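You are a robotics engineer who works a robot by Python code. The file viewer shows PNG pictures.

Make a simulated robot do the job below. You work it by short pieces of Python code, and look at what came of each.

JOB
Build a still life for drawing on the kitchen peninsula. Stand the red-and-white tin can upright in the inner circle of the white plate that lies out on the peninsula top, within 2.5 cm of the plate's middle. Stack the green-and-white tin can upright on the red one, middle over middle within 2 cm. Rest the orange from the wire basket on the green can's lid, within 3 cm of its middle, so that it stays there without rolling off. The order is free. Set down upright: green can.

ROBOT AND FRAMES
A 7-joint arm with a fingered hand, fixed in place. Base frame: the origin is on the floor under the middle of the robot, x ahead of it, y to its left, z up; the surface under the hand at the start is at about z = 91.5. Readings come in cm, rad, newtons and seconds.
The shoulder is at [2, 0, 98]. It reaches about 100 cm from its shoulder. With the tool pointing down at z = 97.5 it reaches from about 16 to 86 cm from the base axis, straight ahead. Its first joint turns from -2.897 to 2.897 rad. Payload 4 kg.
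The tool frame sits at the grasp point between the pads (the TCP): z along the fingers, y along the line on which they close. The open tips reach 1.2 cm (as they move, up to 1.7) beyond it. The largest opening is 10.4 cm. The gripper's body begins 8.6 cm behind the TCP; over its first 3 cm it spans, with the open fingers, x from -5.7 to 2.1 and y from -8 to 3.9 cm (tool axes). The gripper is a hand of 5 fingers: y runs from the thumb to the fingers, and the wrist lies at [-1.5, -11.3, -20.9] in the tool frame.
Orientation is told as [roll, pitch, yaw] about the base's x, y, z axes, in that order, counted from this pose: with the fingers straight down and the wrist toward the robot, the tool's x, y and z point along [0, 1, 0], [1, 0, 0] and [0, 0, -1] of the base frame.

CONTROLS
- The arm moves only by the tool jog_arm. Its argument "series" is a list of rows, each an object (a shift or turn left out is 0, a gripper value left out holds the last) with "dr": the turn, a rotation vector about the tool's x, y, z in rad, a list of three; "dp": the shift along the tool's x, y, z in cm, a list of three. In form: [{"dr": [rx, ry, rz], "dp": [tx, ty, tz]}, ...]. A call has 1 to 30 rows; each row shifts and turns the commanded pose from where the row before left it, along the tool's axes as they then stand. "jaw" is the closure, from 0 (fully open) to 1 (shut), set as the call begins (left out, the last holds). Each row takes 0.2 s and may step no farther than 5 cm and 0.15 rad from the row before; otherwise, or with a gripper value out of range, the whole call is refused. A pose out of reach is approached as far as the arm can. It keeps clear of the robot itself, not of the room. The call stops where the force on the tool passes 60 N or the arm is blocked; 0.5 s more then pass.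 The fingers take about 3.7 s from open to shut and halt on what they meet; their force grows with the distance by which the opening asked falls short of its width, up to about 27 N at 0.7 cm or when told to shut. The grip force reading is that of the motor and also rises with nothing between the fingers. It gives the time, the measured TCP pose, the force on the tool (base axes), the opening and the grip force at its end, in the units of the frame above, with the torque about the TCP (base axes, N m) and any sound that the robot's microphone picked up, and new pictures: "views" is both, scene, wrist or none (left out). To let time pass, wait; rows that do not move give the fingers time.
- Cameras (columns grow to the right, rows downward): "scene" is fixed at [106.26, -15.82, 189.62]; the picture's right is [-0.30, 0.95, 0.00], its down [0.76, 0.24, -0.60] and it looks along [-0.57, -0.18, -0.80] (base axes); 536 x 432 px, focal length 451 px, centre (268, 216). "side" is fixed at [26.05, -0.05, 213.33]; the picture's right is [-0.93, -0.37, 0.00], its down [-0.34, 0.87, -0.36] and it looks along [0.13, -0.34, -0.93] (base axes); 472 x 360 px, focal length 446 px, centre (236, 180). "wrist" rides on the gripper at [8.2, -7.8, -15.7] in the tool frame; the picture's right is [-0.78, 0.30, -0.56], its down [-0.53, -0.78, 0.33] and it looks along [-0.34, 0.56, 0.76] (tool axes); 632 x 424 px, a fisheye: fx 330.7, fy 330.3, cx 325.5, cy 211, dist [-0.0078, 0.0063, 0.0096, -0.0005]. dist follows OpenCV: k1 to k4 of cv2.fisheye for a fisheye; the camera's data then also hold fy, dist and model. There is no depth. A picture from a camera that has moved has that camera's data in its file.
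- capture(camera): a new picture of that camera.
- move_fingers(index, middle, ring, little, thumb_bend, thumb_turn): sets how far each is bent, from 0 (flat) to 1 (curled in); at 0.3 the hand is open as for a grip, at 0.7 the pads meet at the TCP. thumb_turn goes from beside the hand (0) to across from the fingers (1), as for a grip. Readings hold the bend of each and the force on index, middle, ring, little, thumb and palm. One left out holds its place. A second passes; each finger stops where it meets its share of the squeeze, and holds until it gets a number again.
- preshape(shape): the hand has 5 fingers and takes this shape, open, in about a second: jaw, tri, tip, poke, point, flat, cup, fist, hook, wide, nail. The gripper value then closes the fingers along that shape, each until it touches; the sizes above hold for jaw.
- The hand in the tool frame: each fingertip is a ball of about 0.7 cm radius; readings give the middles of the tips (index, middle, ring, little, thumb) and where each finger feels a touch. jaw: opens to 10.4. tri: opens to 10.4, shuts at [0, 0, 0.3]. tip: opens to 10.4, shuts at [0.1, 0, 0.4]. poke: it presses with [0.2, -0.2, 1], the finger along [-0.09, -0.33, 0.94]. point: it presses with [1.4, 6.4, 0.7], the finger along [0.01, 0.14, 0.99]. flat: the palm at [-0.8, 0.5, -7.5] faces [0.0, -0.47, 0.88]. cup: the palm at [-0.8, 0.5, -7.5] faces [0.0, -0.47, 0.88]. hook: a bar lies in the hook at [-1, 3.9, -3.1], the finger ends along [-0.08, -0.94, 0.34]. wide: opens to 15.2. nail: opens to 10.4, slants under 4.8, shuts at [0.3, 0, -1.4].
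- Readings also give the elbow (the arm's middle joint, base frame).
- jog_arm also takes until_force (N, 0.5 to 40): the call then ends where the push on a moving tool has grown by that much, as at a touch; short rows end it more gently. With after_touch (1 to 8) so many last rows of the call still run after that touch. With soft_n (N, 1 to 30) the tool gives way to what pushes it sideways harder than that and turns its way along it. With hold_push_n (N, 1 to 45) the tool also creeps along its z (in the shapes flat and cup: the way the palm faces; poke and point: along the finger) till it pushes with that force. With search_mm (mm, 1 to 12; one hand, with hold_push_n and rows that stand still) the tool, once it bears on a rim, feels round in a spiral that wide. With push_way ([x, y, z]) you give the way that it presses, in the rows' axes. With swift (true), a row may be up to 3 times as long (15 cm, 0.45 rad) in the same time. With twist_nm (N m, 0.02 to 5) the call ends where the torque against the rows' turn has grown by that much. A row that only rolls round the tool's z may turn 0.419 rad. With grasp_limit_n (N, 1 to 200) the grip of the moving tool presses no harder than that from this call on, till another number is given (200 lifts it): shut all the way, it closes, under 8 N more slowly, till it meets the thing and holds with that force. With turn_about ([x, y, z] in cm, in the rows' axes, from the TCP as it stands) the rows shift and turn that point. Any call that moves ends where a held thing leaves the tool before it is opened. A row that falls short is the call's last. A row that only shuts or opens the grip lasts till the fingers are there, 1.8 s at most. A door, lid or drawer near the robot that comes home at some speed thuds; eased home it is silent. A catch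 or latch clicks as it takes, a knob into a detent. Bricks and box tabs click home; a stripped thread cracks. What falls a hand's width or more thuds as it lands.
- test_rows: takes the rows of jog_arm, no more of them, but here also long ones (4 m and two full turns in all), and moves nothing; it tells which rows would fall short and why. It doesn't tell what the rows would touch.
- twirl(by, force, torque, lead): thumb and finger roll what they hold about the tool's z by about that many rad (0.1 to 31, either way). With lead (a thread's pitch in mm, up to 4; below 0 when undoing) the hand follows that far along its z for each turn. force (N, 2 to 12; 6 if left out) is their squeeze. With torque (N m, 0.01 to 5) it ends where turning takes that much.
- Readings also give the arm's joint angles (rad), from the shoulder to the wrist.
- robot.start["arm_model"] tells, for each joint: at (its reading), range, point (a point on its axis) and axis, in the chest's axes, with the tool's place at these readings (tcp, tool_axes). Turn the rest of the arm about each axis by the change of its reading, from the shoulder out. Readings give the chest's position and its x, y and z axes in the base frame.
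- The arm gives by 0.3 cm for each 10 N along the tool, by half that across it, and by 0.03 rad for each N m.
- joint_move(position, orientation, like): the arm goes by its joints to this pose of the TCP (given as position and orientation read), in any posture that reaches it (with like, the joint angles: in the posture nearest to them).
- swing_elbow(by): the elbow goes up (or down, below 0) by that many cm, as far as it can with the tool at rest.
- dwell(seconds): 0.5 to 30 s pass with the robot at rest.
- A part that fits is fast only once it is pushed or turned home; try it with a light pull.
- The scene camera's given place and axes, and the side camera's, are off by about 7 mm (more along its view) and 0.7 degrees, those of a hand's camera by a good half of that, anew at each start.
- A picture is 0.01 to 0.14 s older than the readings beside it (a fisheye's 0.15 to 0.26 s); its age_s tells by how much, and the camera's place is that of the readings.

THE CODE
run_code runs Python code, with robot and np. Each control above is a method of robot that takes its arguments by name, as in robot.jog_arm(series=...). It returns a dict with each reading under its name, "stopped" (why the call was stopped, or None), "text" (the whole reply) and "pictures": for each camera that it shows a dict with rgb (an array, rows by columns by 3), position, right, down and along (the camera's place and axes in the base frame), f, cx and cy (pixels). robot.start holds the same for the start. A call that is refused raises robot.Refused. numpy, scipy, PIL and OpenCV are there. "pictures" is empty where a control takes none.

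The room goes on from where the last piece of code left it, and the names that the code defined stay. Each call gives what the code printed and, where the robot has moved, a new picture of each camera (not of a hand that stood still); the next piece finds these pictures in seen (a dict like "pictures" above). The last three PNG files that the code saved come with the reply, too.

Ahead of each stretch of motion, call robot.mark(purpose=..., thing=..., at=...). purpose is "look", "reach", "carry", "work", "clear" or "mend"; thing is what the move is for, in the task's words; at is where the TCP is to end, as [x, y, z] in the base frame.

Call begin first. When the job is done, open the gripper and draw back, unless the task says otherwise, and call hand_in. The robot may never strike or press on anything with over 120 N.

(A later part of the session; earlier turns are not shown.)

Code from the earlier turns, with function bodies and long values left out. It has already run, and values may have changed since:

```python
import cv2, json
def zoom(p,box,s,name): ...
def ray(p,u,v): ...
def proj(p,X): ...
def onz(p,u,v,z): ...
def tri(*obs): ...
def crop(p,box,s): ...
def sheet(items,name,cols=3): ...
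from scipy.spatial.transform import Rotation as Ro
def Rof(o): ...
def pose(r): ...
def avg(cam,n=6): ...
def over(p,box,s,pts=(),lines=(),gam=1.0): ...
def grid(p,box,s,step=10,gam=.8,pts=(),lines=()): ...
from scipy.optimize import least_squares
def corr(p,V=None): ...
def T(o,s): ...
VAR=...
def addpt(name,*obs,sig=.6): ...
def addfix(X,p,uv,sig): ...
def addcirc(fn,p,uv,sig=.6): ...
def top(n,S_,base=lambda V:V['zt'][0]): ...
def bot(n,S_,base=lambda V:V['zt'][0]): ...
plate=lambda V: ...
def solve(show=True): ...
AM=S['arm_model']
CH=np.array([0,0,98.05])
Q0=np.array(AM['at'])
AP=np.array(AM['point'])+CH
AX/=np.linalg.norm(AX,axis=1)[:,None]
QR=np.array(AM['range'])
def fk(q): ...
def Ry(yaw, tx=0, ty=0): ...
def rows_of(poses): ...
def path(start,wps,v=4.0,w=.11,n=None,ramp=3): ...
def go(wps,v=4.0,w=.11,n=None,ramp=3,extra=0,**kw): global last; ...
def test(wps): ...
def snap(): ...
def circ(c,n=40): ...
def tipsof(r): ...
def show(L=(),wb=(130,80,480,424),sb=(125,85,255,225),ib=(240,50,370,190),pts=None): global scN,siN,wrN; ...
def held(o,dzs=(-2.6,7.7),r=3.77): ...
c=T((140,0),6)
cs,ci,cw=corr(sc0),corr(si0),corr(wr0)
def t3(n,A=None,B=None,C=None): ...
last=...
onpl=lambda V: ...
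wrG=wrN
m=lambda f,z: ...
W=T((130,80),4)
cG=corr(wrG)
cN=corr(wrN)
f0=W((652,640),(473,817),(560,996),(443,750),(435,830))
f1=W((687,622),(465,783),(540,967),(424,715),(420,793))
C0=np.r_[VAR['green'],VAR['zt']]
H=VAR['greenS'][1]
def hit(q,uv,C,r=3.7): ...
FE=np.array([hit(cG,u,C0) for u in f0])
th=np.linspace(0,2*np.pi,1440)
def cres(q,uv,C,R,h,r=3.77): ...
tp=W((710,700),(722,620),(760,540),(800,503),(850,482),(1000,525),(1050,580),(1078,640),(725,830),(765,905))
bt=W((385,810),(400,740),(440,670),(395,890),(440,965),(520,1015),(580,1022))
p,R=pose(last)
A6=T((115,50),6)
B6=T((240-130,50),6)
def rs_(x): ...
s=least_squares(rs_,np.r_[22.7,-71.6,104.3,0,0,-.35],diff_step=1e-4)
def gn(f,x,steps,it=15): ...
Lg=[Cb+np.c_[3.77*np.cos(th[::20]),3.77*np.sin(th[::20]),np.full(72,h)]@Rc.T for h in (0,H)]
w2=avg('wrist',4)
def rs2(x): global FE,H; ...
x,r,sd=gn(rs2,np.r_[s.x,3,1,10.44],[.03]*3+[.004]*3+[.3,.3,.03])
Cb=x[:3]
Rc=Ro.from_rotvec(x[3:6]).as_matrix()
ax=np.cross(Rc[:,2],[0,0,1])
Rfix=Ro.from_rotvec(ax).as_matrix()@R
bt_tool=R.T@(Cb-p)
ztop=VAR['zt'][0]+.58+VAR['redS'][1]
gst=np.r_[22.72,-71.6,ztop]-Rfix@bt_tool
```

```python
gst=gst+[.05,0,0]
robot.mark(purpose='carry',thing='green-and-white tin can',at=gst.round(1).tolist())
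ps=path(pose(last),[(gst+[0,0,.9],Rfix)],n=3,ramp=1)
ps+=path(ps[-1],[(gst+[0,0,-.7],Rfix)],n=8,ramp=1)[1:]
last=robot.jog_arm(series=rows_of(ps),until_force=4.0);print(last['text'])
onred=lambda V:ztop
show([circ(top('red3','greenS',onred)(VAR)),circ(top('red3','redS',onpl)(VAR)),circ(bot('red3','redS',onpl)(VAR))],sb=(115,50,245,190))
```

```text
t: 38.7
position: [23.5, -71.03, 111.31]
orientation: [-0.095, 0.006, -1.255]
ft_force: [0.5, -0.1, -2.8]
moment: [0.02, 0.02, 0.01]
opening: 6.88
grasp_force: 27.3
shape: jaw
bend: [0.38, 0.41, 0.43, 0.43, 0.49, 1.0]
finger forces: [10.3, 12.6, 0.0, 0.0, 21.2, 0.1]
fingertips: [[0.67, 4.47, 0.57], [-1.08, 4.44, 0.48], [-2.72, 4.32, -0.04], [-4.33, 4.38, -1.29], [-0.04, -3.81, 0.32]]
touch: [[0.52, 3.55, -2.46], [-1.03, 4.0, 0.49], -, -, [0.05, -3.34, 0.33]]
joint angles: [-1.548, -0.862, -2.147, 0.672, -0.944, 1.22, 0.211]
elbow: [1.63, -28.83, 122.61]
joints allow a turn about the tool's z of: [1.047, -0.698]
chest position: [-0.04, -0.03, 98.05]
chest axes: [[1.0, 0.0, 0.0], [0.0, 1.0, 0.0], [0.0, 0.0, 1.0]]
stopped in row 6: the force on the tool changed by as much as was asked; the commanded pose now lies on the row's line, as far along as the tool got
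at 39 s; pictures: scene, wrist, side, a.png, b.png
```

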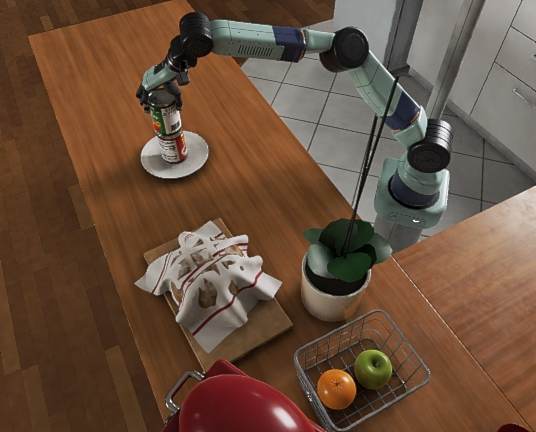

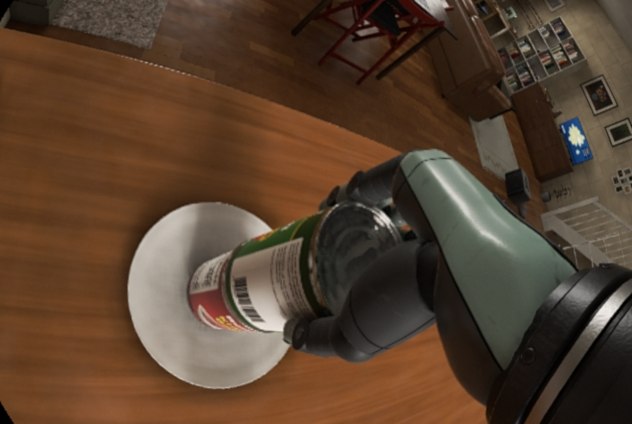

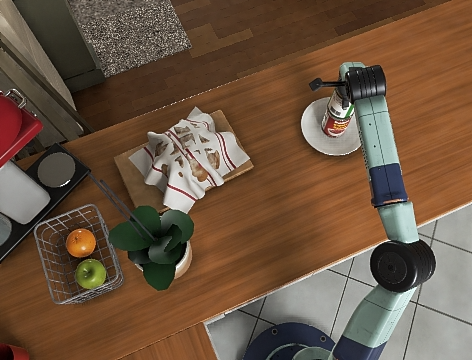

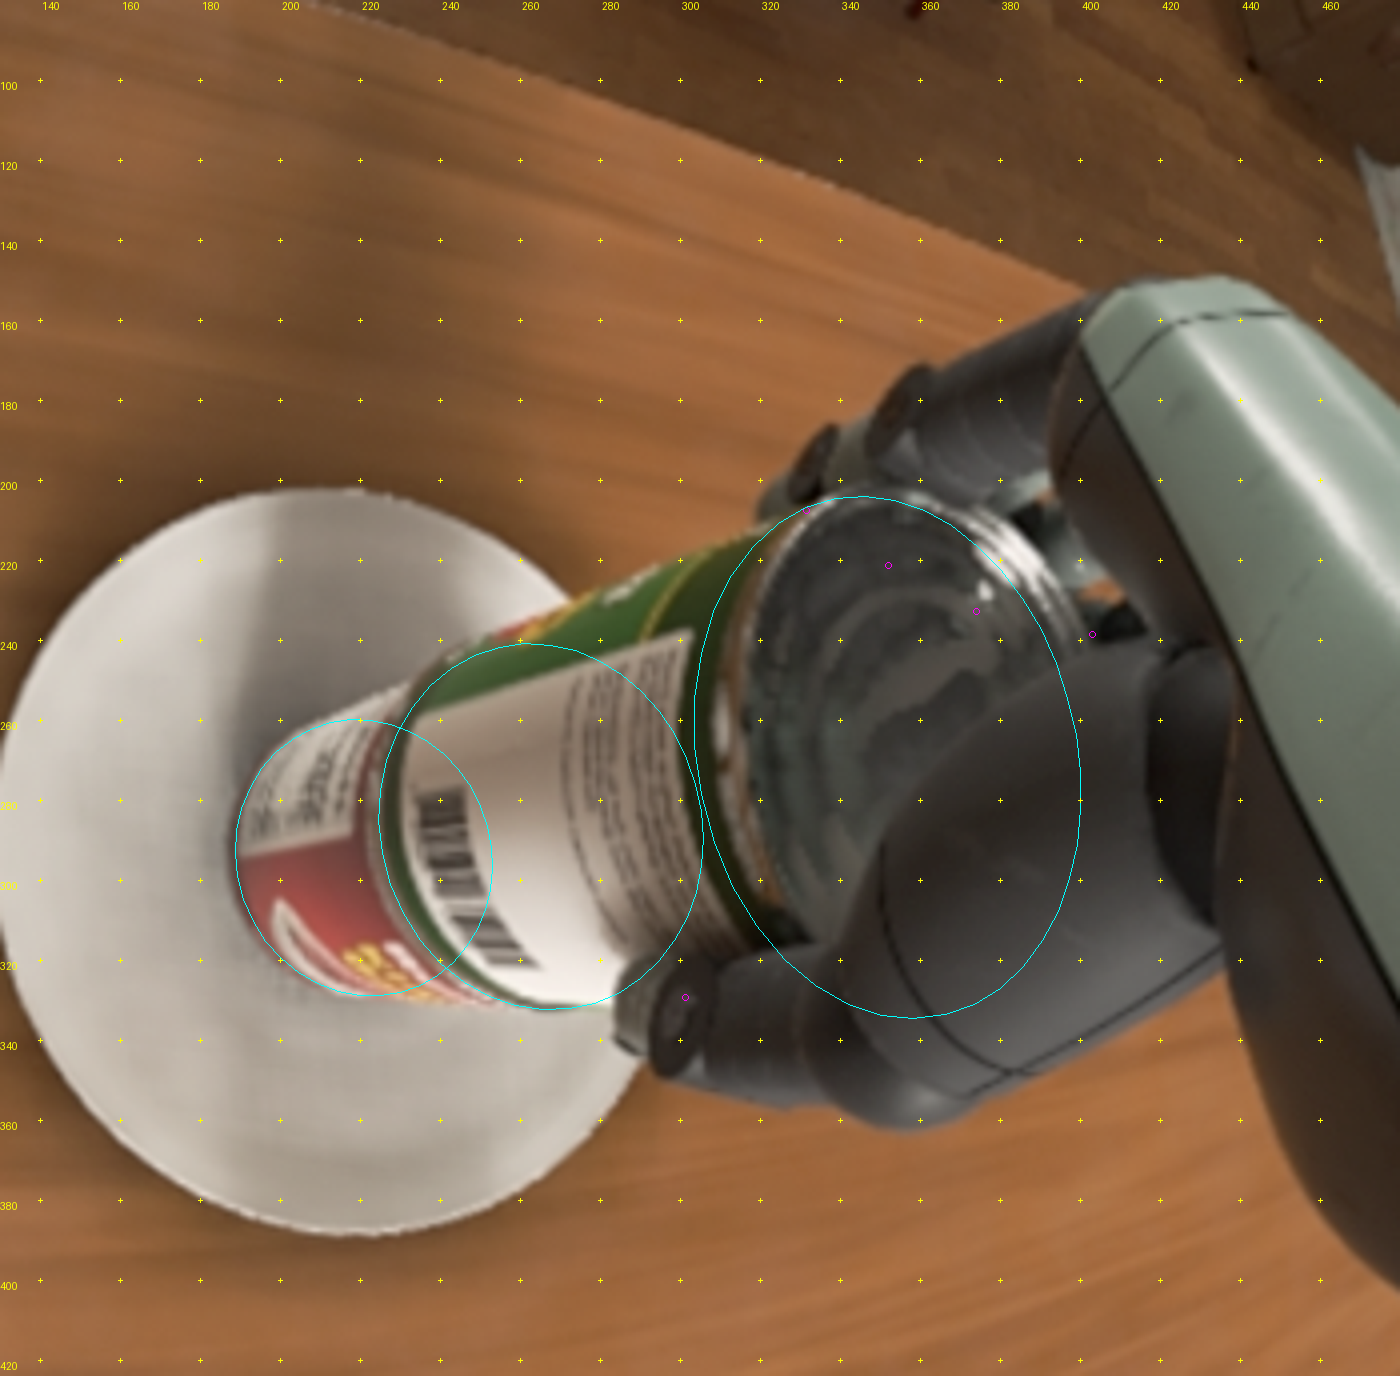

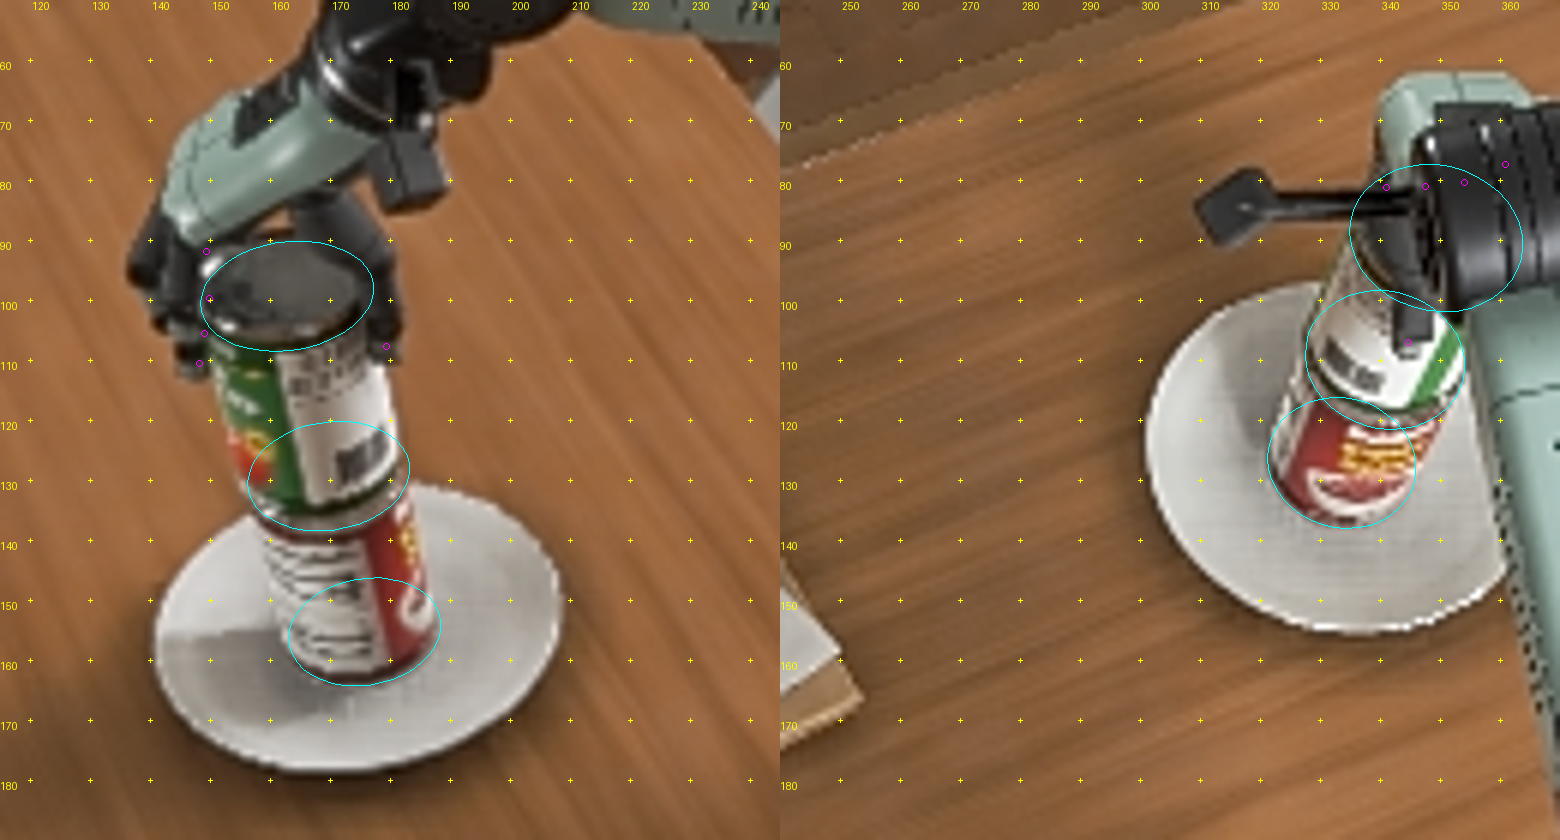

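```python
p,R=pose(last)
go([(p+[0,0,-1.0],R)],n=8,ramp=1,until_force=5.0)
show([circ(top('red3','greenS',onred)(VAR)),circ(top('red3','redS',onpl)(VAR)),circ(bot('red3','redS',onpl)(VAR))],sb=(115,50,245,190))
```

```text
8 rows
t: 40.3
position: [23.59, -70.97, 111.21]
orientation: [-0.099, 0.007, -1.255]
ft_force: [-0.1, -0.5, -1.0]
moment: [0.01, 0.11, -0.02]
opening: 6.88
grasp_force: 27.3
shape: jaw
bend: [0.38, 0.41, 0.43, 0.43, 0.49, 1.0]
finger forces: [10.8, 12.7, 0.0, 0.0, 21.5, 0.0]
fingertips: [[0.73, 4.42, 0.6], [-1.08, 4.44, 0.48], [-2.72, 4.32, -0.04], [-4.33, 4.38, -1.29], [-0.04, -3.81, 0.32]]
touch: [[0.51, 3.62, -2.64], [-1.11, 4.04, 0.46], -, -, [-0.01, -3.35, 0.29]]
joint angles: [-1.55, -0.86, -2.149, 0.675, -0.948, 1.218, 0.213]
elbow: [1.63, -28.83, 122.61]
joints allow a turn about the tool's z of: [1.047, -0.698]
chest position: [-0.04, -0.03, 98.05]
chest axes: [[1.0, 0.0, 0.0], [0.0, 1.0, 0.0], [0.0, 0.0, 1.0]]
stopped in row 6: the force on the tool changed by as much as was asked; the commanded pose now lies on the row's line, as far along as the tool got
at 40 s; pictures: scene, wrist, side, a.png, b.png
```

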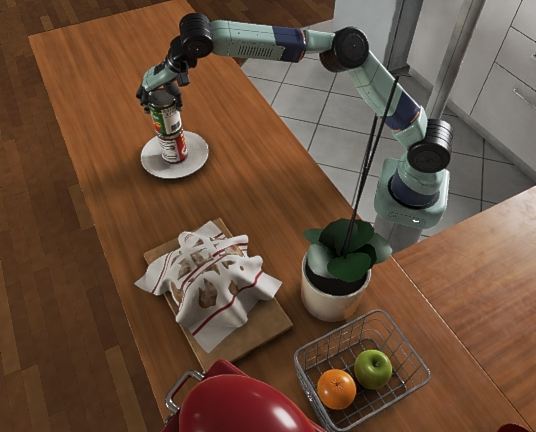

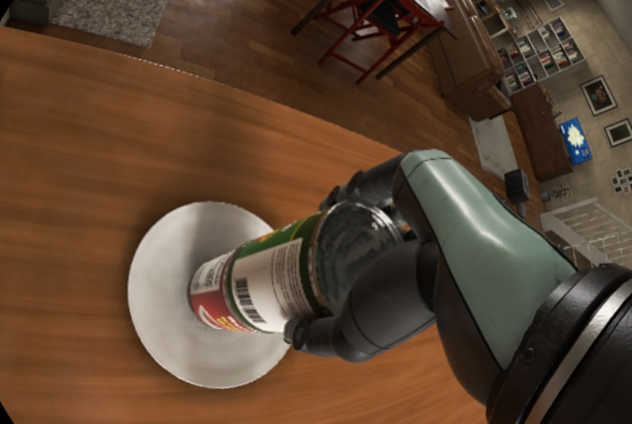

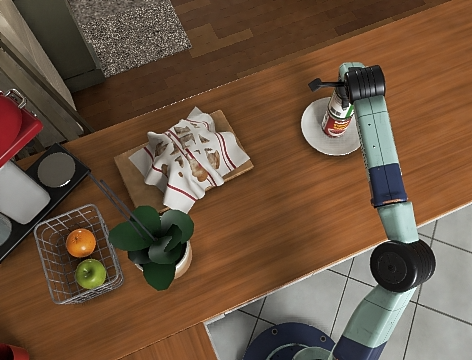

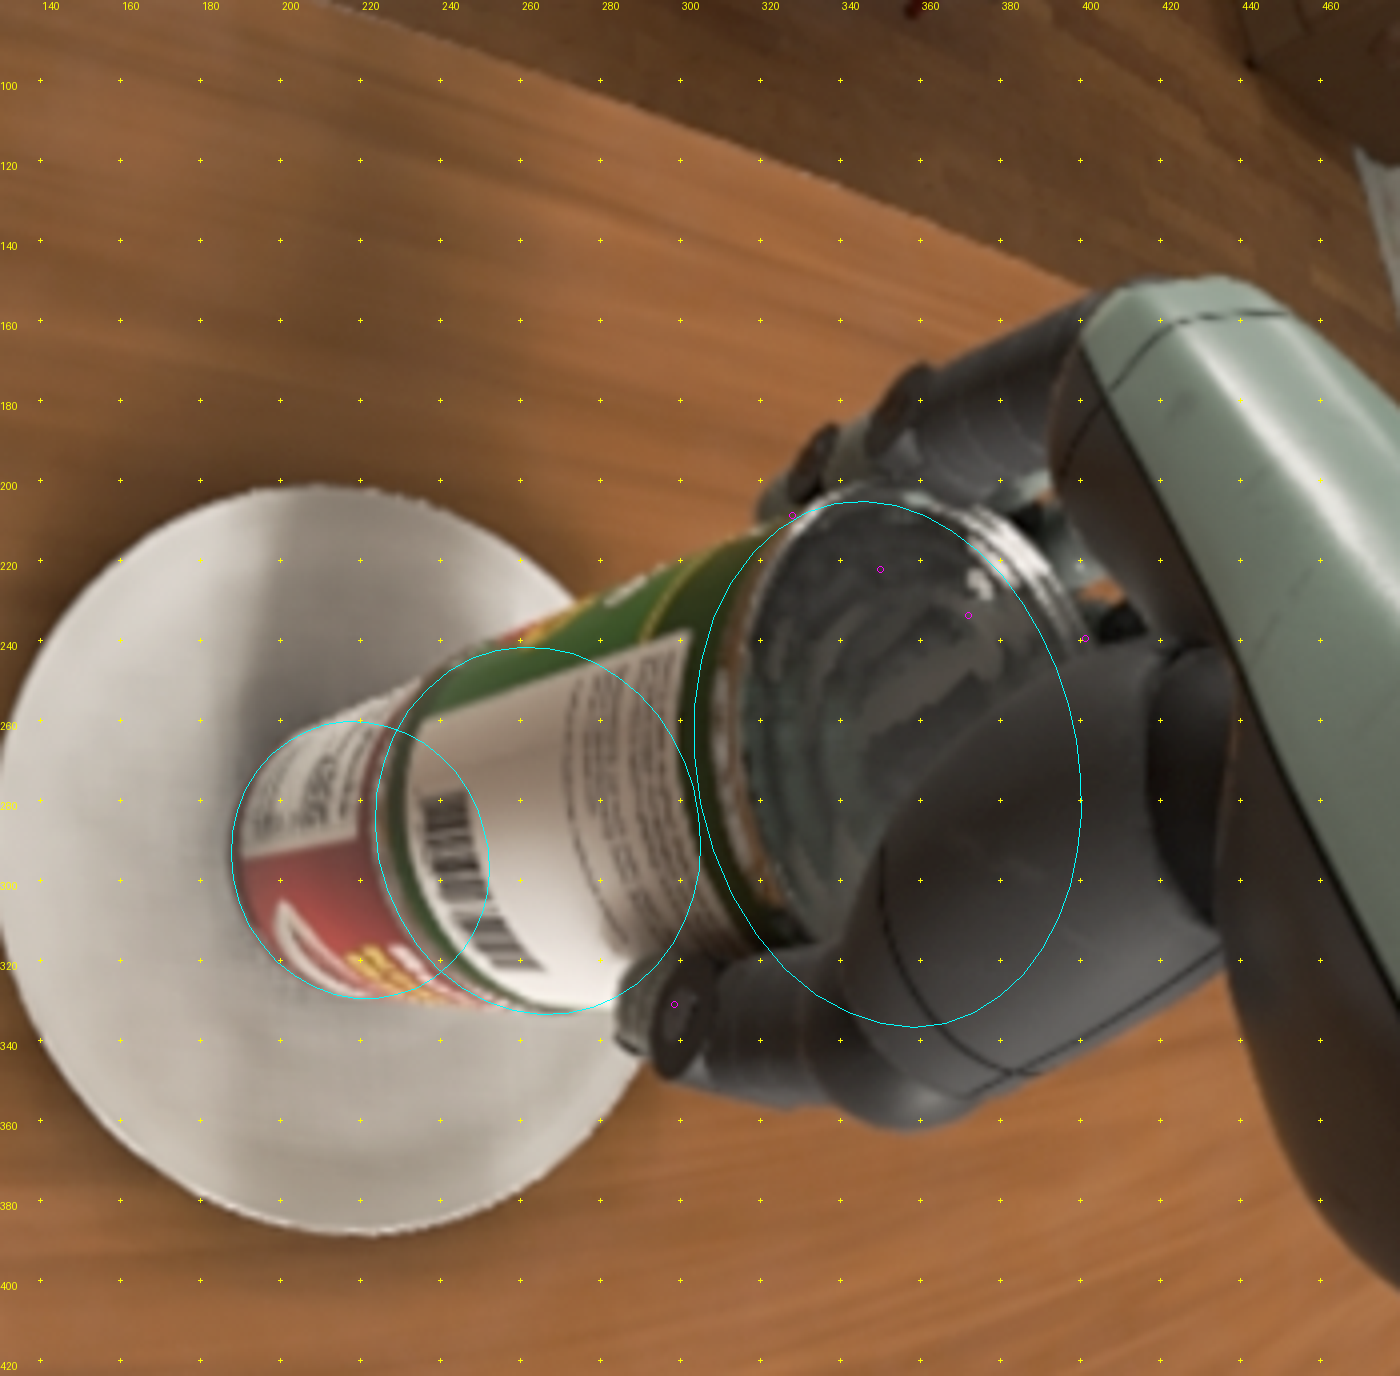

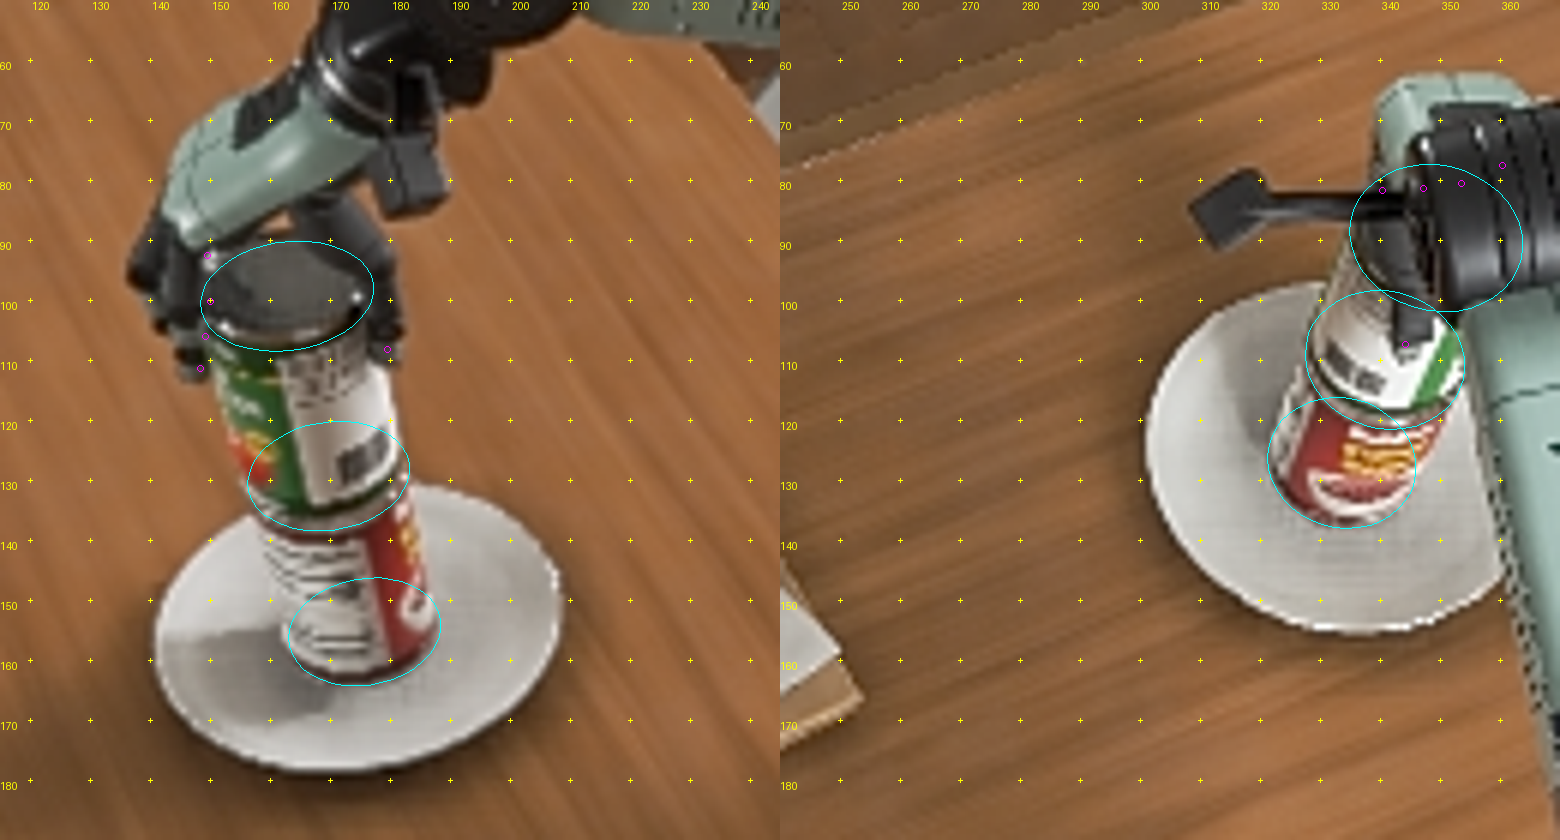

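```python
p,R=pose(last)
robot.mark(purpose='clear',thing='green-and-white tin can',at=(p+[0,1,6.5]).round(1).tolist())
last=robot.jog_arm(series=[{}],jaw=0.0);print(last['text'])
ztop=103.1
show([circ(top('red3','greenS',onred)(VAR)),circ(top('red3','redS',onpl)(VAR)),circ(bot('red3','redS',onpl)(VAR))],sb=(115,50,245,190))
sc4,si4,wr4=scN,siN,wrN
```

```text
t: 41.6
position: [23.59, -70.97, 111.22]
orientation: [-0.092, 0.006, -1.255]
ft_force: [-0.5, -0.3, 0.2]
mean force: [0.26, -0.21, -0.37]
moment: [0.01, 0.01, -0.01]
opening: 10.16
grasp_force: 0.0
shape: jaw
bend: [0.31, 0.3, 0.3, 0.31, 0.3, 0.97]
finger forces: [0.0, 0.0, 0.1, 0.0, 0.0, 0.0]
fingertips: [[0.61, 5.83, 0.34], [-1.08, 5.8, 0.47], [-2.73, 5.88, 0.09], [-4.43, 5.68, -1.87], [0.03, -5.98, 0.18]]
joint angles: [-1.546, -0.862, -2.143, 0.675, -0.942, 1.218, 0.215]
elbow: [1.38, -29.04, 122.44]
joints allow a turn about the tool's z of: [1.047, -0.698]
chest position: [-0.04, -0.03, 98.05]
chest axes: [[1.0, 0.0, 0.0], [0.0, 1.0, 0.0], [0.0, 0.0, 1.0]]
at 42 s; pictures: scene, wrist, side, a.png, b.png
```

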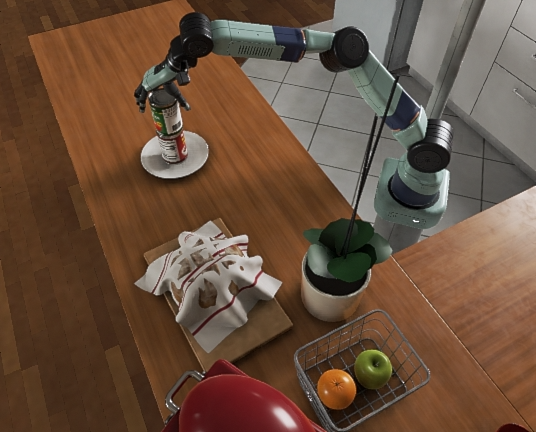

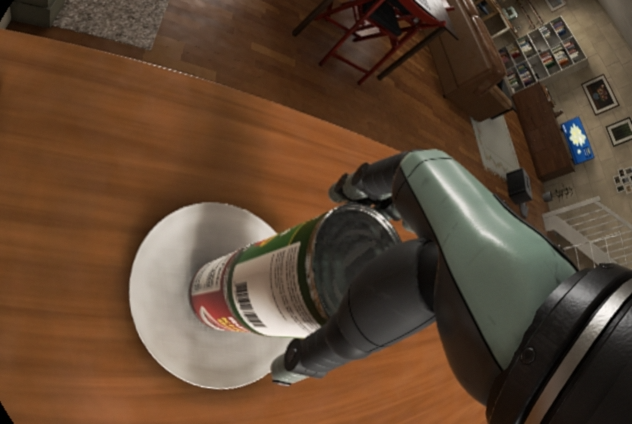

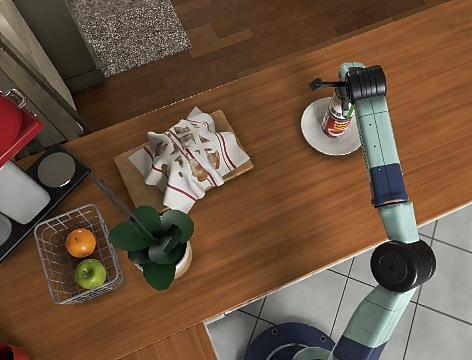

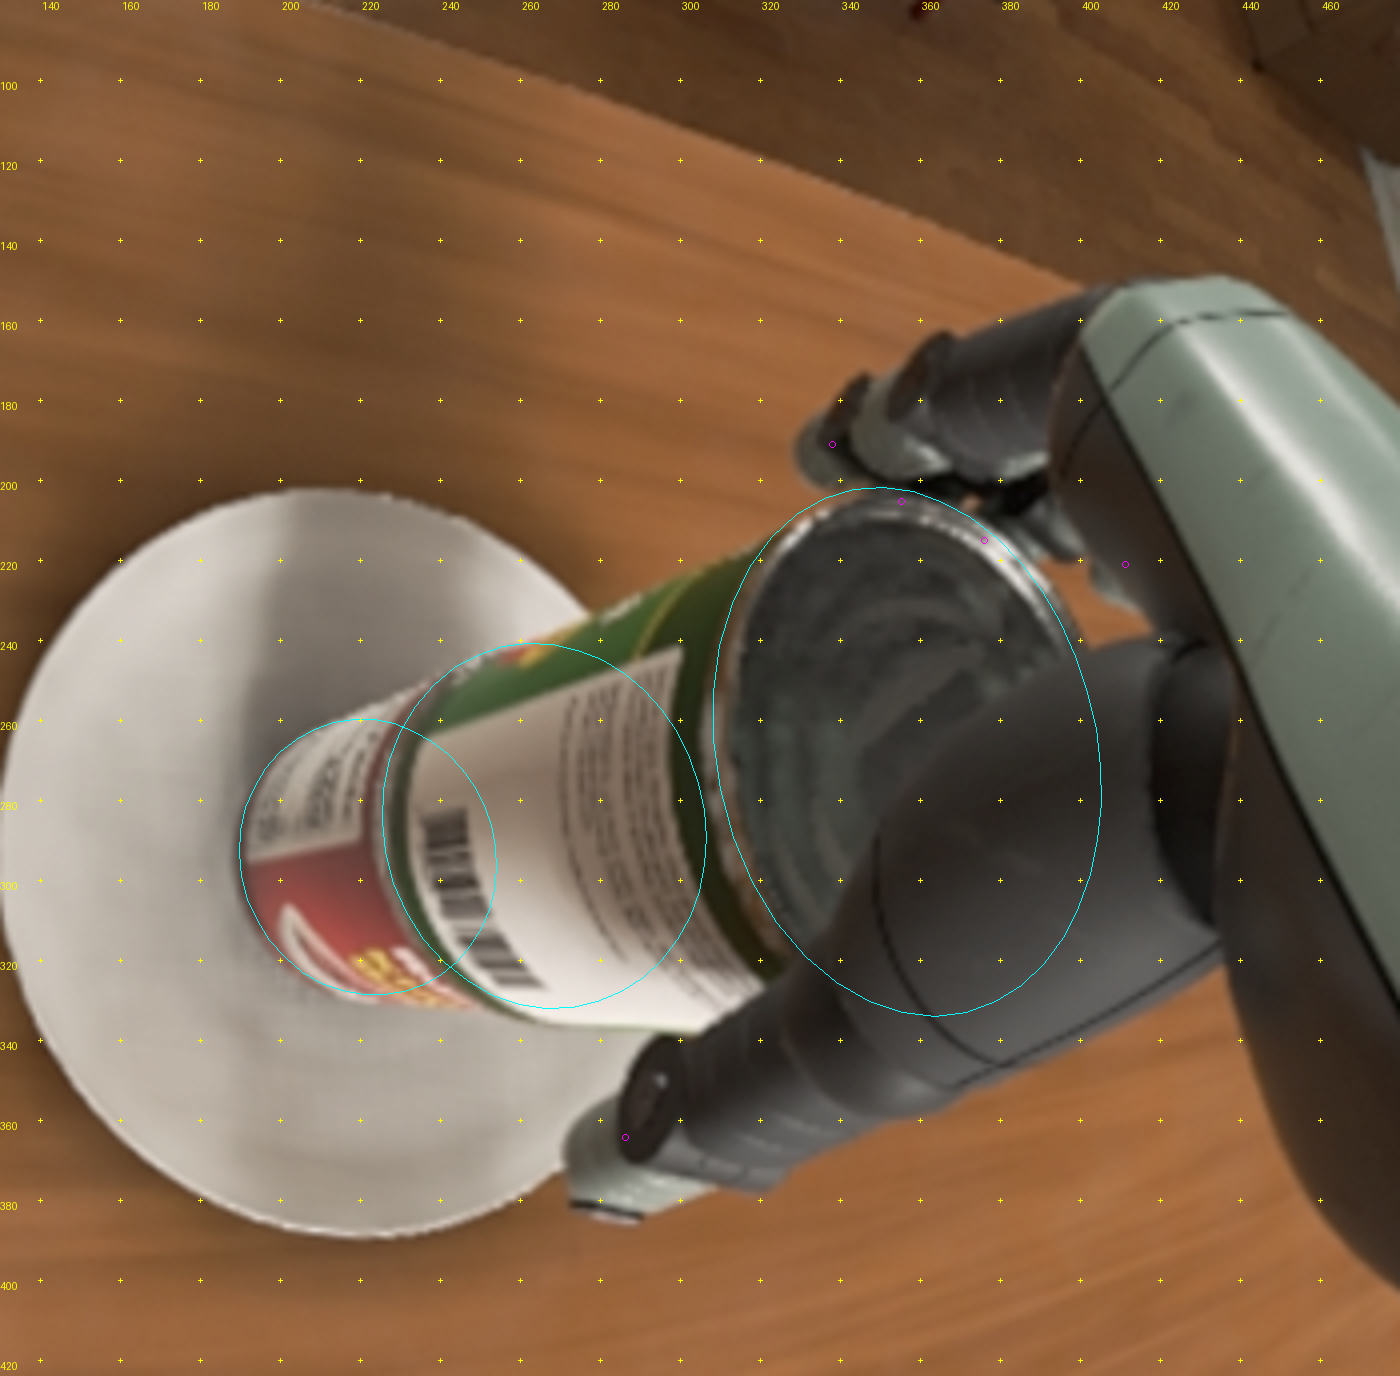

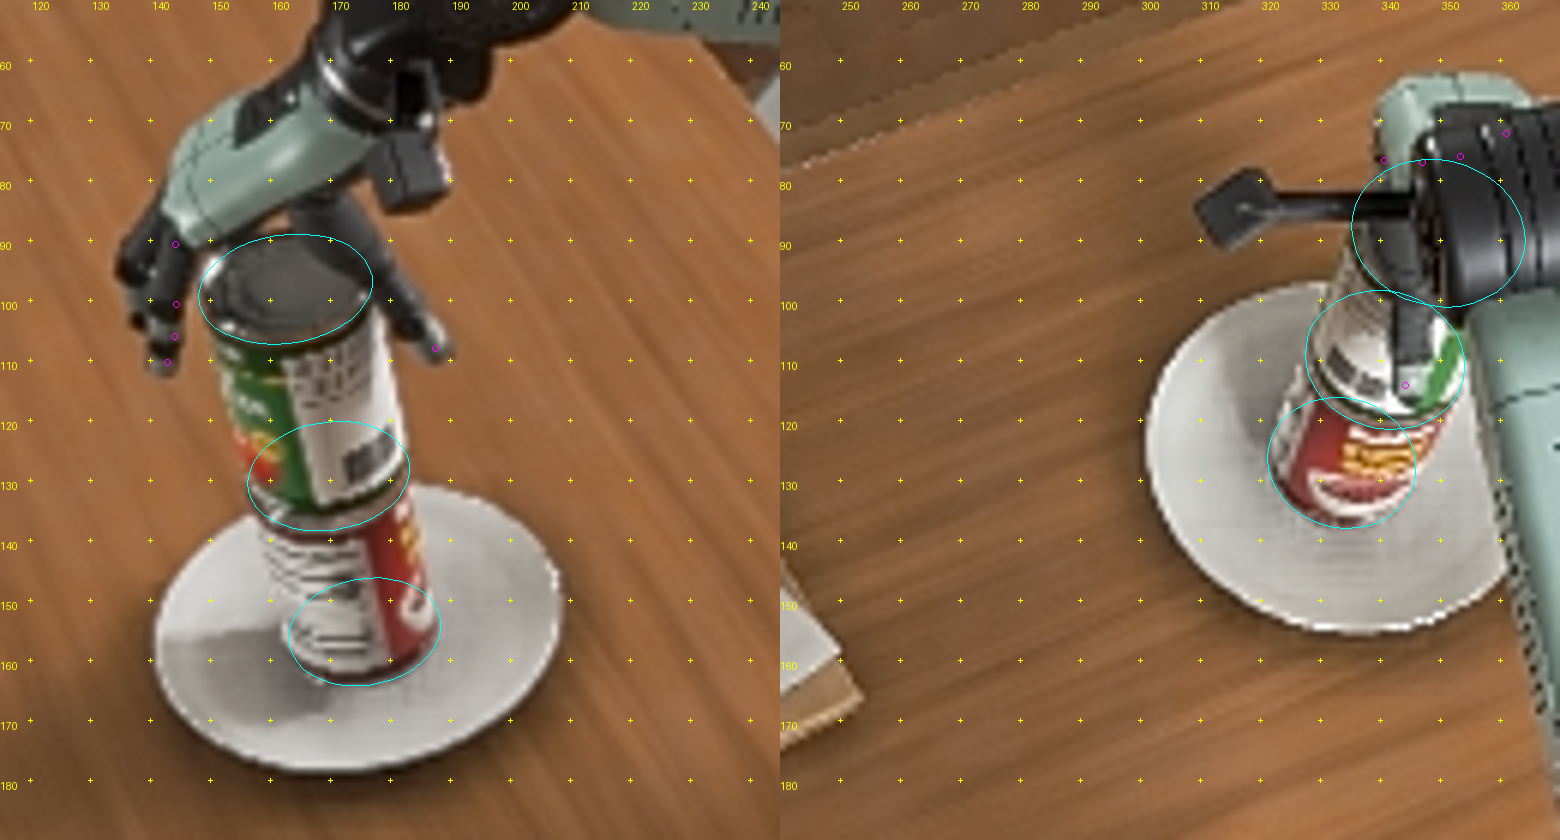

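```python
def fkJ(q):
    R=np.eye(3);t=np.zeros(3);pts=[];axs=[]
    for i in range(7):
        pts.append(R@AP[i]+t);axs.append(R@AX[i]);Ri=cv2.Rodrigues(AX[i]*(q[i]-Q0[i]))[0]
        t=t+R@(AP[i]-Ri@AP[i]);R=R@Ri
    P_=R@(np.array(AM['tcp'])+CH)+t;pts=np.array(pts);axs=np.array(axs)
    return P_,R@np.array(AM['tool_axes']).T,pts,np.r_[np.cross(axs,P_-pts).T/100,axs.T]
def ik(q,P_,R_,rest=None,k=0,it=6):
    q=np.array(q,float)
    for i in range(it):
        a,A,_,J=fkJ(q);e=np.r_[(P_-a)/100,Ro.from_matrix(R_@A.T).as_rotvec()]
        Ji=J.T@np.linalg.inv(J@J.T+1e-6*np.eye(6));q+=Ji@e
        if rest is not None and i==0: q+=k*(np.eye(7)-Ji@J)@(rest-q)
    return q
QD=np.array([[-0.798,-0.529,-1.073,1.449,-0.251,1.321,-0.38],[-1.721,-0.841,-2.178,0.88,-0.878,1.052,0.363],[-1.447,-0.648,-2.133,1.431,-0.871,0.778,0.543],[-1.429,-0.88,-2.192,0.941,-0.878,0.963,0.325],[-1.41,-0.904,-2.155,0.976,-0.929,0.942,0.361],[-1.445,-0.874,-2.107,0.826,-0.895,1.093,0.276],[-0.4,-0.309,-0.89,1.981,-0.646,0.826,0.688],[-0.419,-0.237,-0.986,2.101,-0.648,0.627,0.714],[-1.506,-0.867,-2.103,0.663,-0.881,1.206,0.211]])
NR=[14,9,12,9,4,14,5,21]
def swivel(q):
    P_=fkJ(q)[2];s,e,w=P_[1],P_[3],P_[5];u=(w-s)/np.linalg.norm(w-s);up=np.array([0,0,1])-u*u[2];up/=np.linalg.norm(up);l=np.cross(up,u)
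    return np.degrees(np.arctan2((e-s)@l,(e-s)@up))
print([round(swivel(q)) for q in QD])
for k in (0,.03,.1,.3):
    o=[]
    for i in range(8):
        q=QD[i];a=fkJ(q);b=fkJ(QD[i+1])
        for P_,R_ in path((a[0],a[1]),[(b[0],b[1])],n=NR[i]*2): q=ik(q,P_,R_,Q0,k)
        o.append(round(swivel(q)))
    print(k,o)
for q in QD:
    n=np.linalg.svd(fkJ(q)[3])[2][-1];n*=np.sign(swivel(q+n*1e-3)-swivel(q));print(n.round(2),round(n@(Q0-q),2),round(n@(QR.mean(1)-q),2))
```

```text
[-49, -42, -34, -42, -44, -47, -19, -14, -49]
0 [-38, -33, -42, -42, -47, -20, -14, -45]
0.03 [-43, -38, -47, -46, -48, -20, -14, -50]
0.1 [-49, -42, -51, -51, -51, -18, -13, -55]
0.3 [-53, -43, -52, -52, -54, -17, -13, 32]
[ 0.44  0.4  -0.14 -0.    0.63 -0.11 -0.46] 0.0 0.66
[-0.19  0.21 -0.67  0.    0.63 -0.2  -0.19] -0.37 -0.73
[-0.28  0.27 -0.6   0.    0.58 -0.25 -0.3 ] -0.29 -0.57
[-0.2   0.22 -0.65  0.    0.64 -0.2  -0.21] -0.3 -0.63
[-0.19  0.23 -0.64  0.    0.64 -0.22 -0.2 ] -0.22 -0.5
[-0.16  0.21 -0.67  0.    0.64 -0.19 -0.17] -0.24 -0.56
[ 0.65  0.24  0.41  0.    0.44 -0.19 -0.34] 0.06 1.45
[ 0.62  0.22  0.45  0.    0.44 -0.16 -0.36] 0.12 1.48
[-0.14  0.18 -0.69  0.    0.65 -0.16 -0.14] -0.27 -0.66
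at 42 s; pictures: none, as the robot has not moved
```

```python
from scipy.spatial import cKDTree
def pmask(p,poly):
    m=np.zeros(p['rgb'].shape[:2],np.uint8);cv2.fillPoly(m,[np.round(poly).astype(np.int32)],1);return m
ms=pmask(cs,a((198,378),(260,345),(320,350),(430,288),(600,310),(735,480),(640,565),(600,680),(540,800),(450,905),(330,910),(230,860),(185,750),(190,560),(250,440)))
mi=pmask(ci,b((528,465),(580,385),(660,360),(715,275),(790,275),(840,330),(930,298),(1010,330),(1045,400),(1015,490),(1032,590),(995,670),(925,715),(880,780),(820,785),(740,690),(690,630),(648,570),(640,545),(570,525)))
mw=pmask(cw,c((95,600),(105,530),(220,440),(430,430),(480,280),(640,290),(670,120),(740,78),(810,90),(920,250),(935,420),(1000,440),(1100,550),(1080,620),(930,675),(1025,790),(1010,930),(900,1075),(790,1102),(720,1090),(560,1215),(430,1250),(270,1180),(185,1000),(260,695)))
G=np.stack(np.meshgrid(np.arange(40,68,.7),np.arange(-32,0,.7),np.arange(92,126,.7),indexing='ij'),-1).reshape(-1,3);ok=np.ones(len(G),bool)
for q_,m_ in ((cs,ms),(ci,mi),(cw,mw)):
    uv=proj(q_,G).astype(int);ins=(uv[:,0]>=0)&(uv[:,1]>=0)&(uv[:,0]<m_.shape[1])&(uv[:,1]<m_.shape[0]);ok&=ins;ok[ins]&=m_[uv[ins,1],uv[ins,0]]>0
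PL=G[ok];print(PL.min(0),PL.max(0))
seg=lambda a,b,n:np.linspace(a,b,n)
ST=np.r_[seg([55,-15.3,108],[54.8,-15,156],60),seg([53.8,-16.4,108],[55.5,-16.4,149],60)]
e1=onz(ci,0,260,93);e2=onz(cs,980/3,432,123.5);print('machine',e1,e2)
CM=np.array([[84+f*(e1[0]-84.8),-30+f*(e1[1]+31.35),z] for f in np.linspace(0,1.3,40) for z in np.arange(92,140,1.)])
U=np.array([.707,-.707,0]);Vv=np.array([.707,.707,0]);BK=[]
for z in np.linspace(92,103.2,29):
    f=(z-92)/11.2;hu,hv=9.45+1.35*f,7+1.3*f;rc=1.8
    for su in (1,-1):
        BK+=[[su*hu,v,z] for v in np.linspace(-hv+rc,hv-rc,30)]+[[u,su*hv,z] for u in np.linspace(-hu+rc,hu-rc,40)]
        for sv in (1,-1): BK+=[[su*(hu-rc+rc*np.cos(t)),sv*(hv-rc+rc*np.sin(t)),z] for t in np.linspace(0,np.pi/2,7)]
BK=np.array(BK);BK=np.array([72.6,-7.75,0])+BK[:,:1]*U+BK[:,1:2]*Vv+BK[:,2:]*[0,0,1]
tB,tP,tS,tC=cKDTree(BK),cKDTree(PL),cKDTree(ST),cKDTree(CM)
def chain(*pts,n=4): return np.concatenate([seg(a,b,n) for a,b in zip(pts[:-1],pts[1:])])
HAND=np.r_[chain([.6,5.85,.33,.75],[.9,5.9,-1.3,.8],[1.2,5.2,-3.2,.95],[1.3,2.5,-6.3,1.1]),chain([-1.1,5.9,.4,.75],[-1,6.5,-1.3,.85],[-.9,6.2,-3.8,1],[-.8,2.8,-6.8,1.2]),
 chain([-2.8,5.95,0,.75],[-2.8,6.4,-1.6,.85],[-2.8,5.8,-4,1],[-2.8,2.5,-7,1.2]),chain([-4.3,5.75,-1.9,.75],[-4.7,4.9,-4.8,.9],[-4.7,2,-7.5,1.1]),
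 chain([0,-5.95,.2,.8],[.1,-5.4,-1.7,1],[.3,-4.2,-4.5,1.3],[.5,-2.5,-8.5,1.6]),chain([.4,2,-7.5,1.7],[0,-6,-13,2.3],n=6),chain([-4,2,-8,1.7],[-3.3,-6,-13,2.3],n=6),chain([-1.5,-7,-15,3.8],[-1.5,-11.3,-20.9,6]),chain([0,-8,-16.5,1],[8.7,-8.6,-16.8,2.5])]
def clear(P_,R_):
    X=P_+HAND[:,:3]@R_.T;r=HAND[:,3]
    return dict(bk=(tB.query(X)[0]-r-.25).min(),ap=(np.linalg.norm(X-VAR['apple'],axis=1)-r-4).min(),pl=(tP.query(X)[0]-r).min(),st=(tS.query(X)[0]-r-.4).min(),cm=(tC.query(X)[0]-r).min())
def armclear(q):
    P_=fkJ(q)[2];A=np.r_[chain(np.r_[P_[1],7],np.r_[P_[3],7],n=12),chain(np.r_[P_[3],6],np.r_[P_[5],4.8],n=25)]
    return dict(apl=(tP.query(A[:,:3])[0]-A[:,3]).min(),ast=(tS.query(A[:,:3])[0]-A[:,3]-.4).min())
offo=np.array([-.7,.1,-.2]);SH=AP[1];WT=np.array([-1.5,-11.3,-20.9])
res=[]
for yaw in range(-150,-69,10):
  for tx in (-20,-10,0,10):
    for ty in (-10,0,10,20,30):
        R_=Ry(yaw,tx,ty);P_=VAR['orange']-R_@offo;d=np.linalg.norm(P_+R_@WT-SH)
        if d<74.8:
            c_=clear(P_,R_);res.append((round(min(c_['bk'],c_['ap']),2),yaw,tx,ty,round(d,1),(P_+R_@WT).round(0),{k:round(float(v),1) for k,v in c_.items()}))
for r in sorted(res,key=lambda r:-r[0])[:25]: print(r)
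```

```text
Traceback (most recent call last):
  File "code29", line 5, in <module>
    ms=pmask(cs,a((198,378),(260,345),(320,350),(430,288),(600,310),(735,480),(640,565),(600,680),(540,800),(450,905),(330,910),(230,860),(185,750),(190,560),(250,440)))
                ~^^^^^^^^^^^^^^^^^^^^^^^^^^^^^^^^^^^^^^^^^^^^^^^^^^^^^^^^^^^^^^^^^^^^^^^^^^^^^^^^^^^^^^^^^^^^^^^^^^^^^^^^^^^^^^^^^^^^^^^^^^^^^^^^^^^^^^^^^^^^^^^^^^^^^^^
TypeError: 'tuple' object is not callable
at 42 s; pictures: none, as the robot has not moved
```

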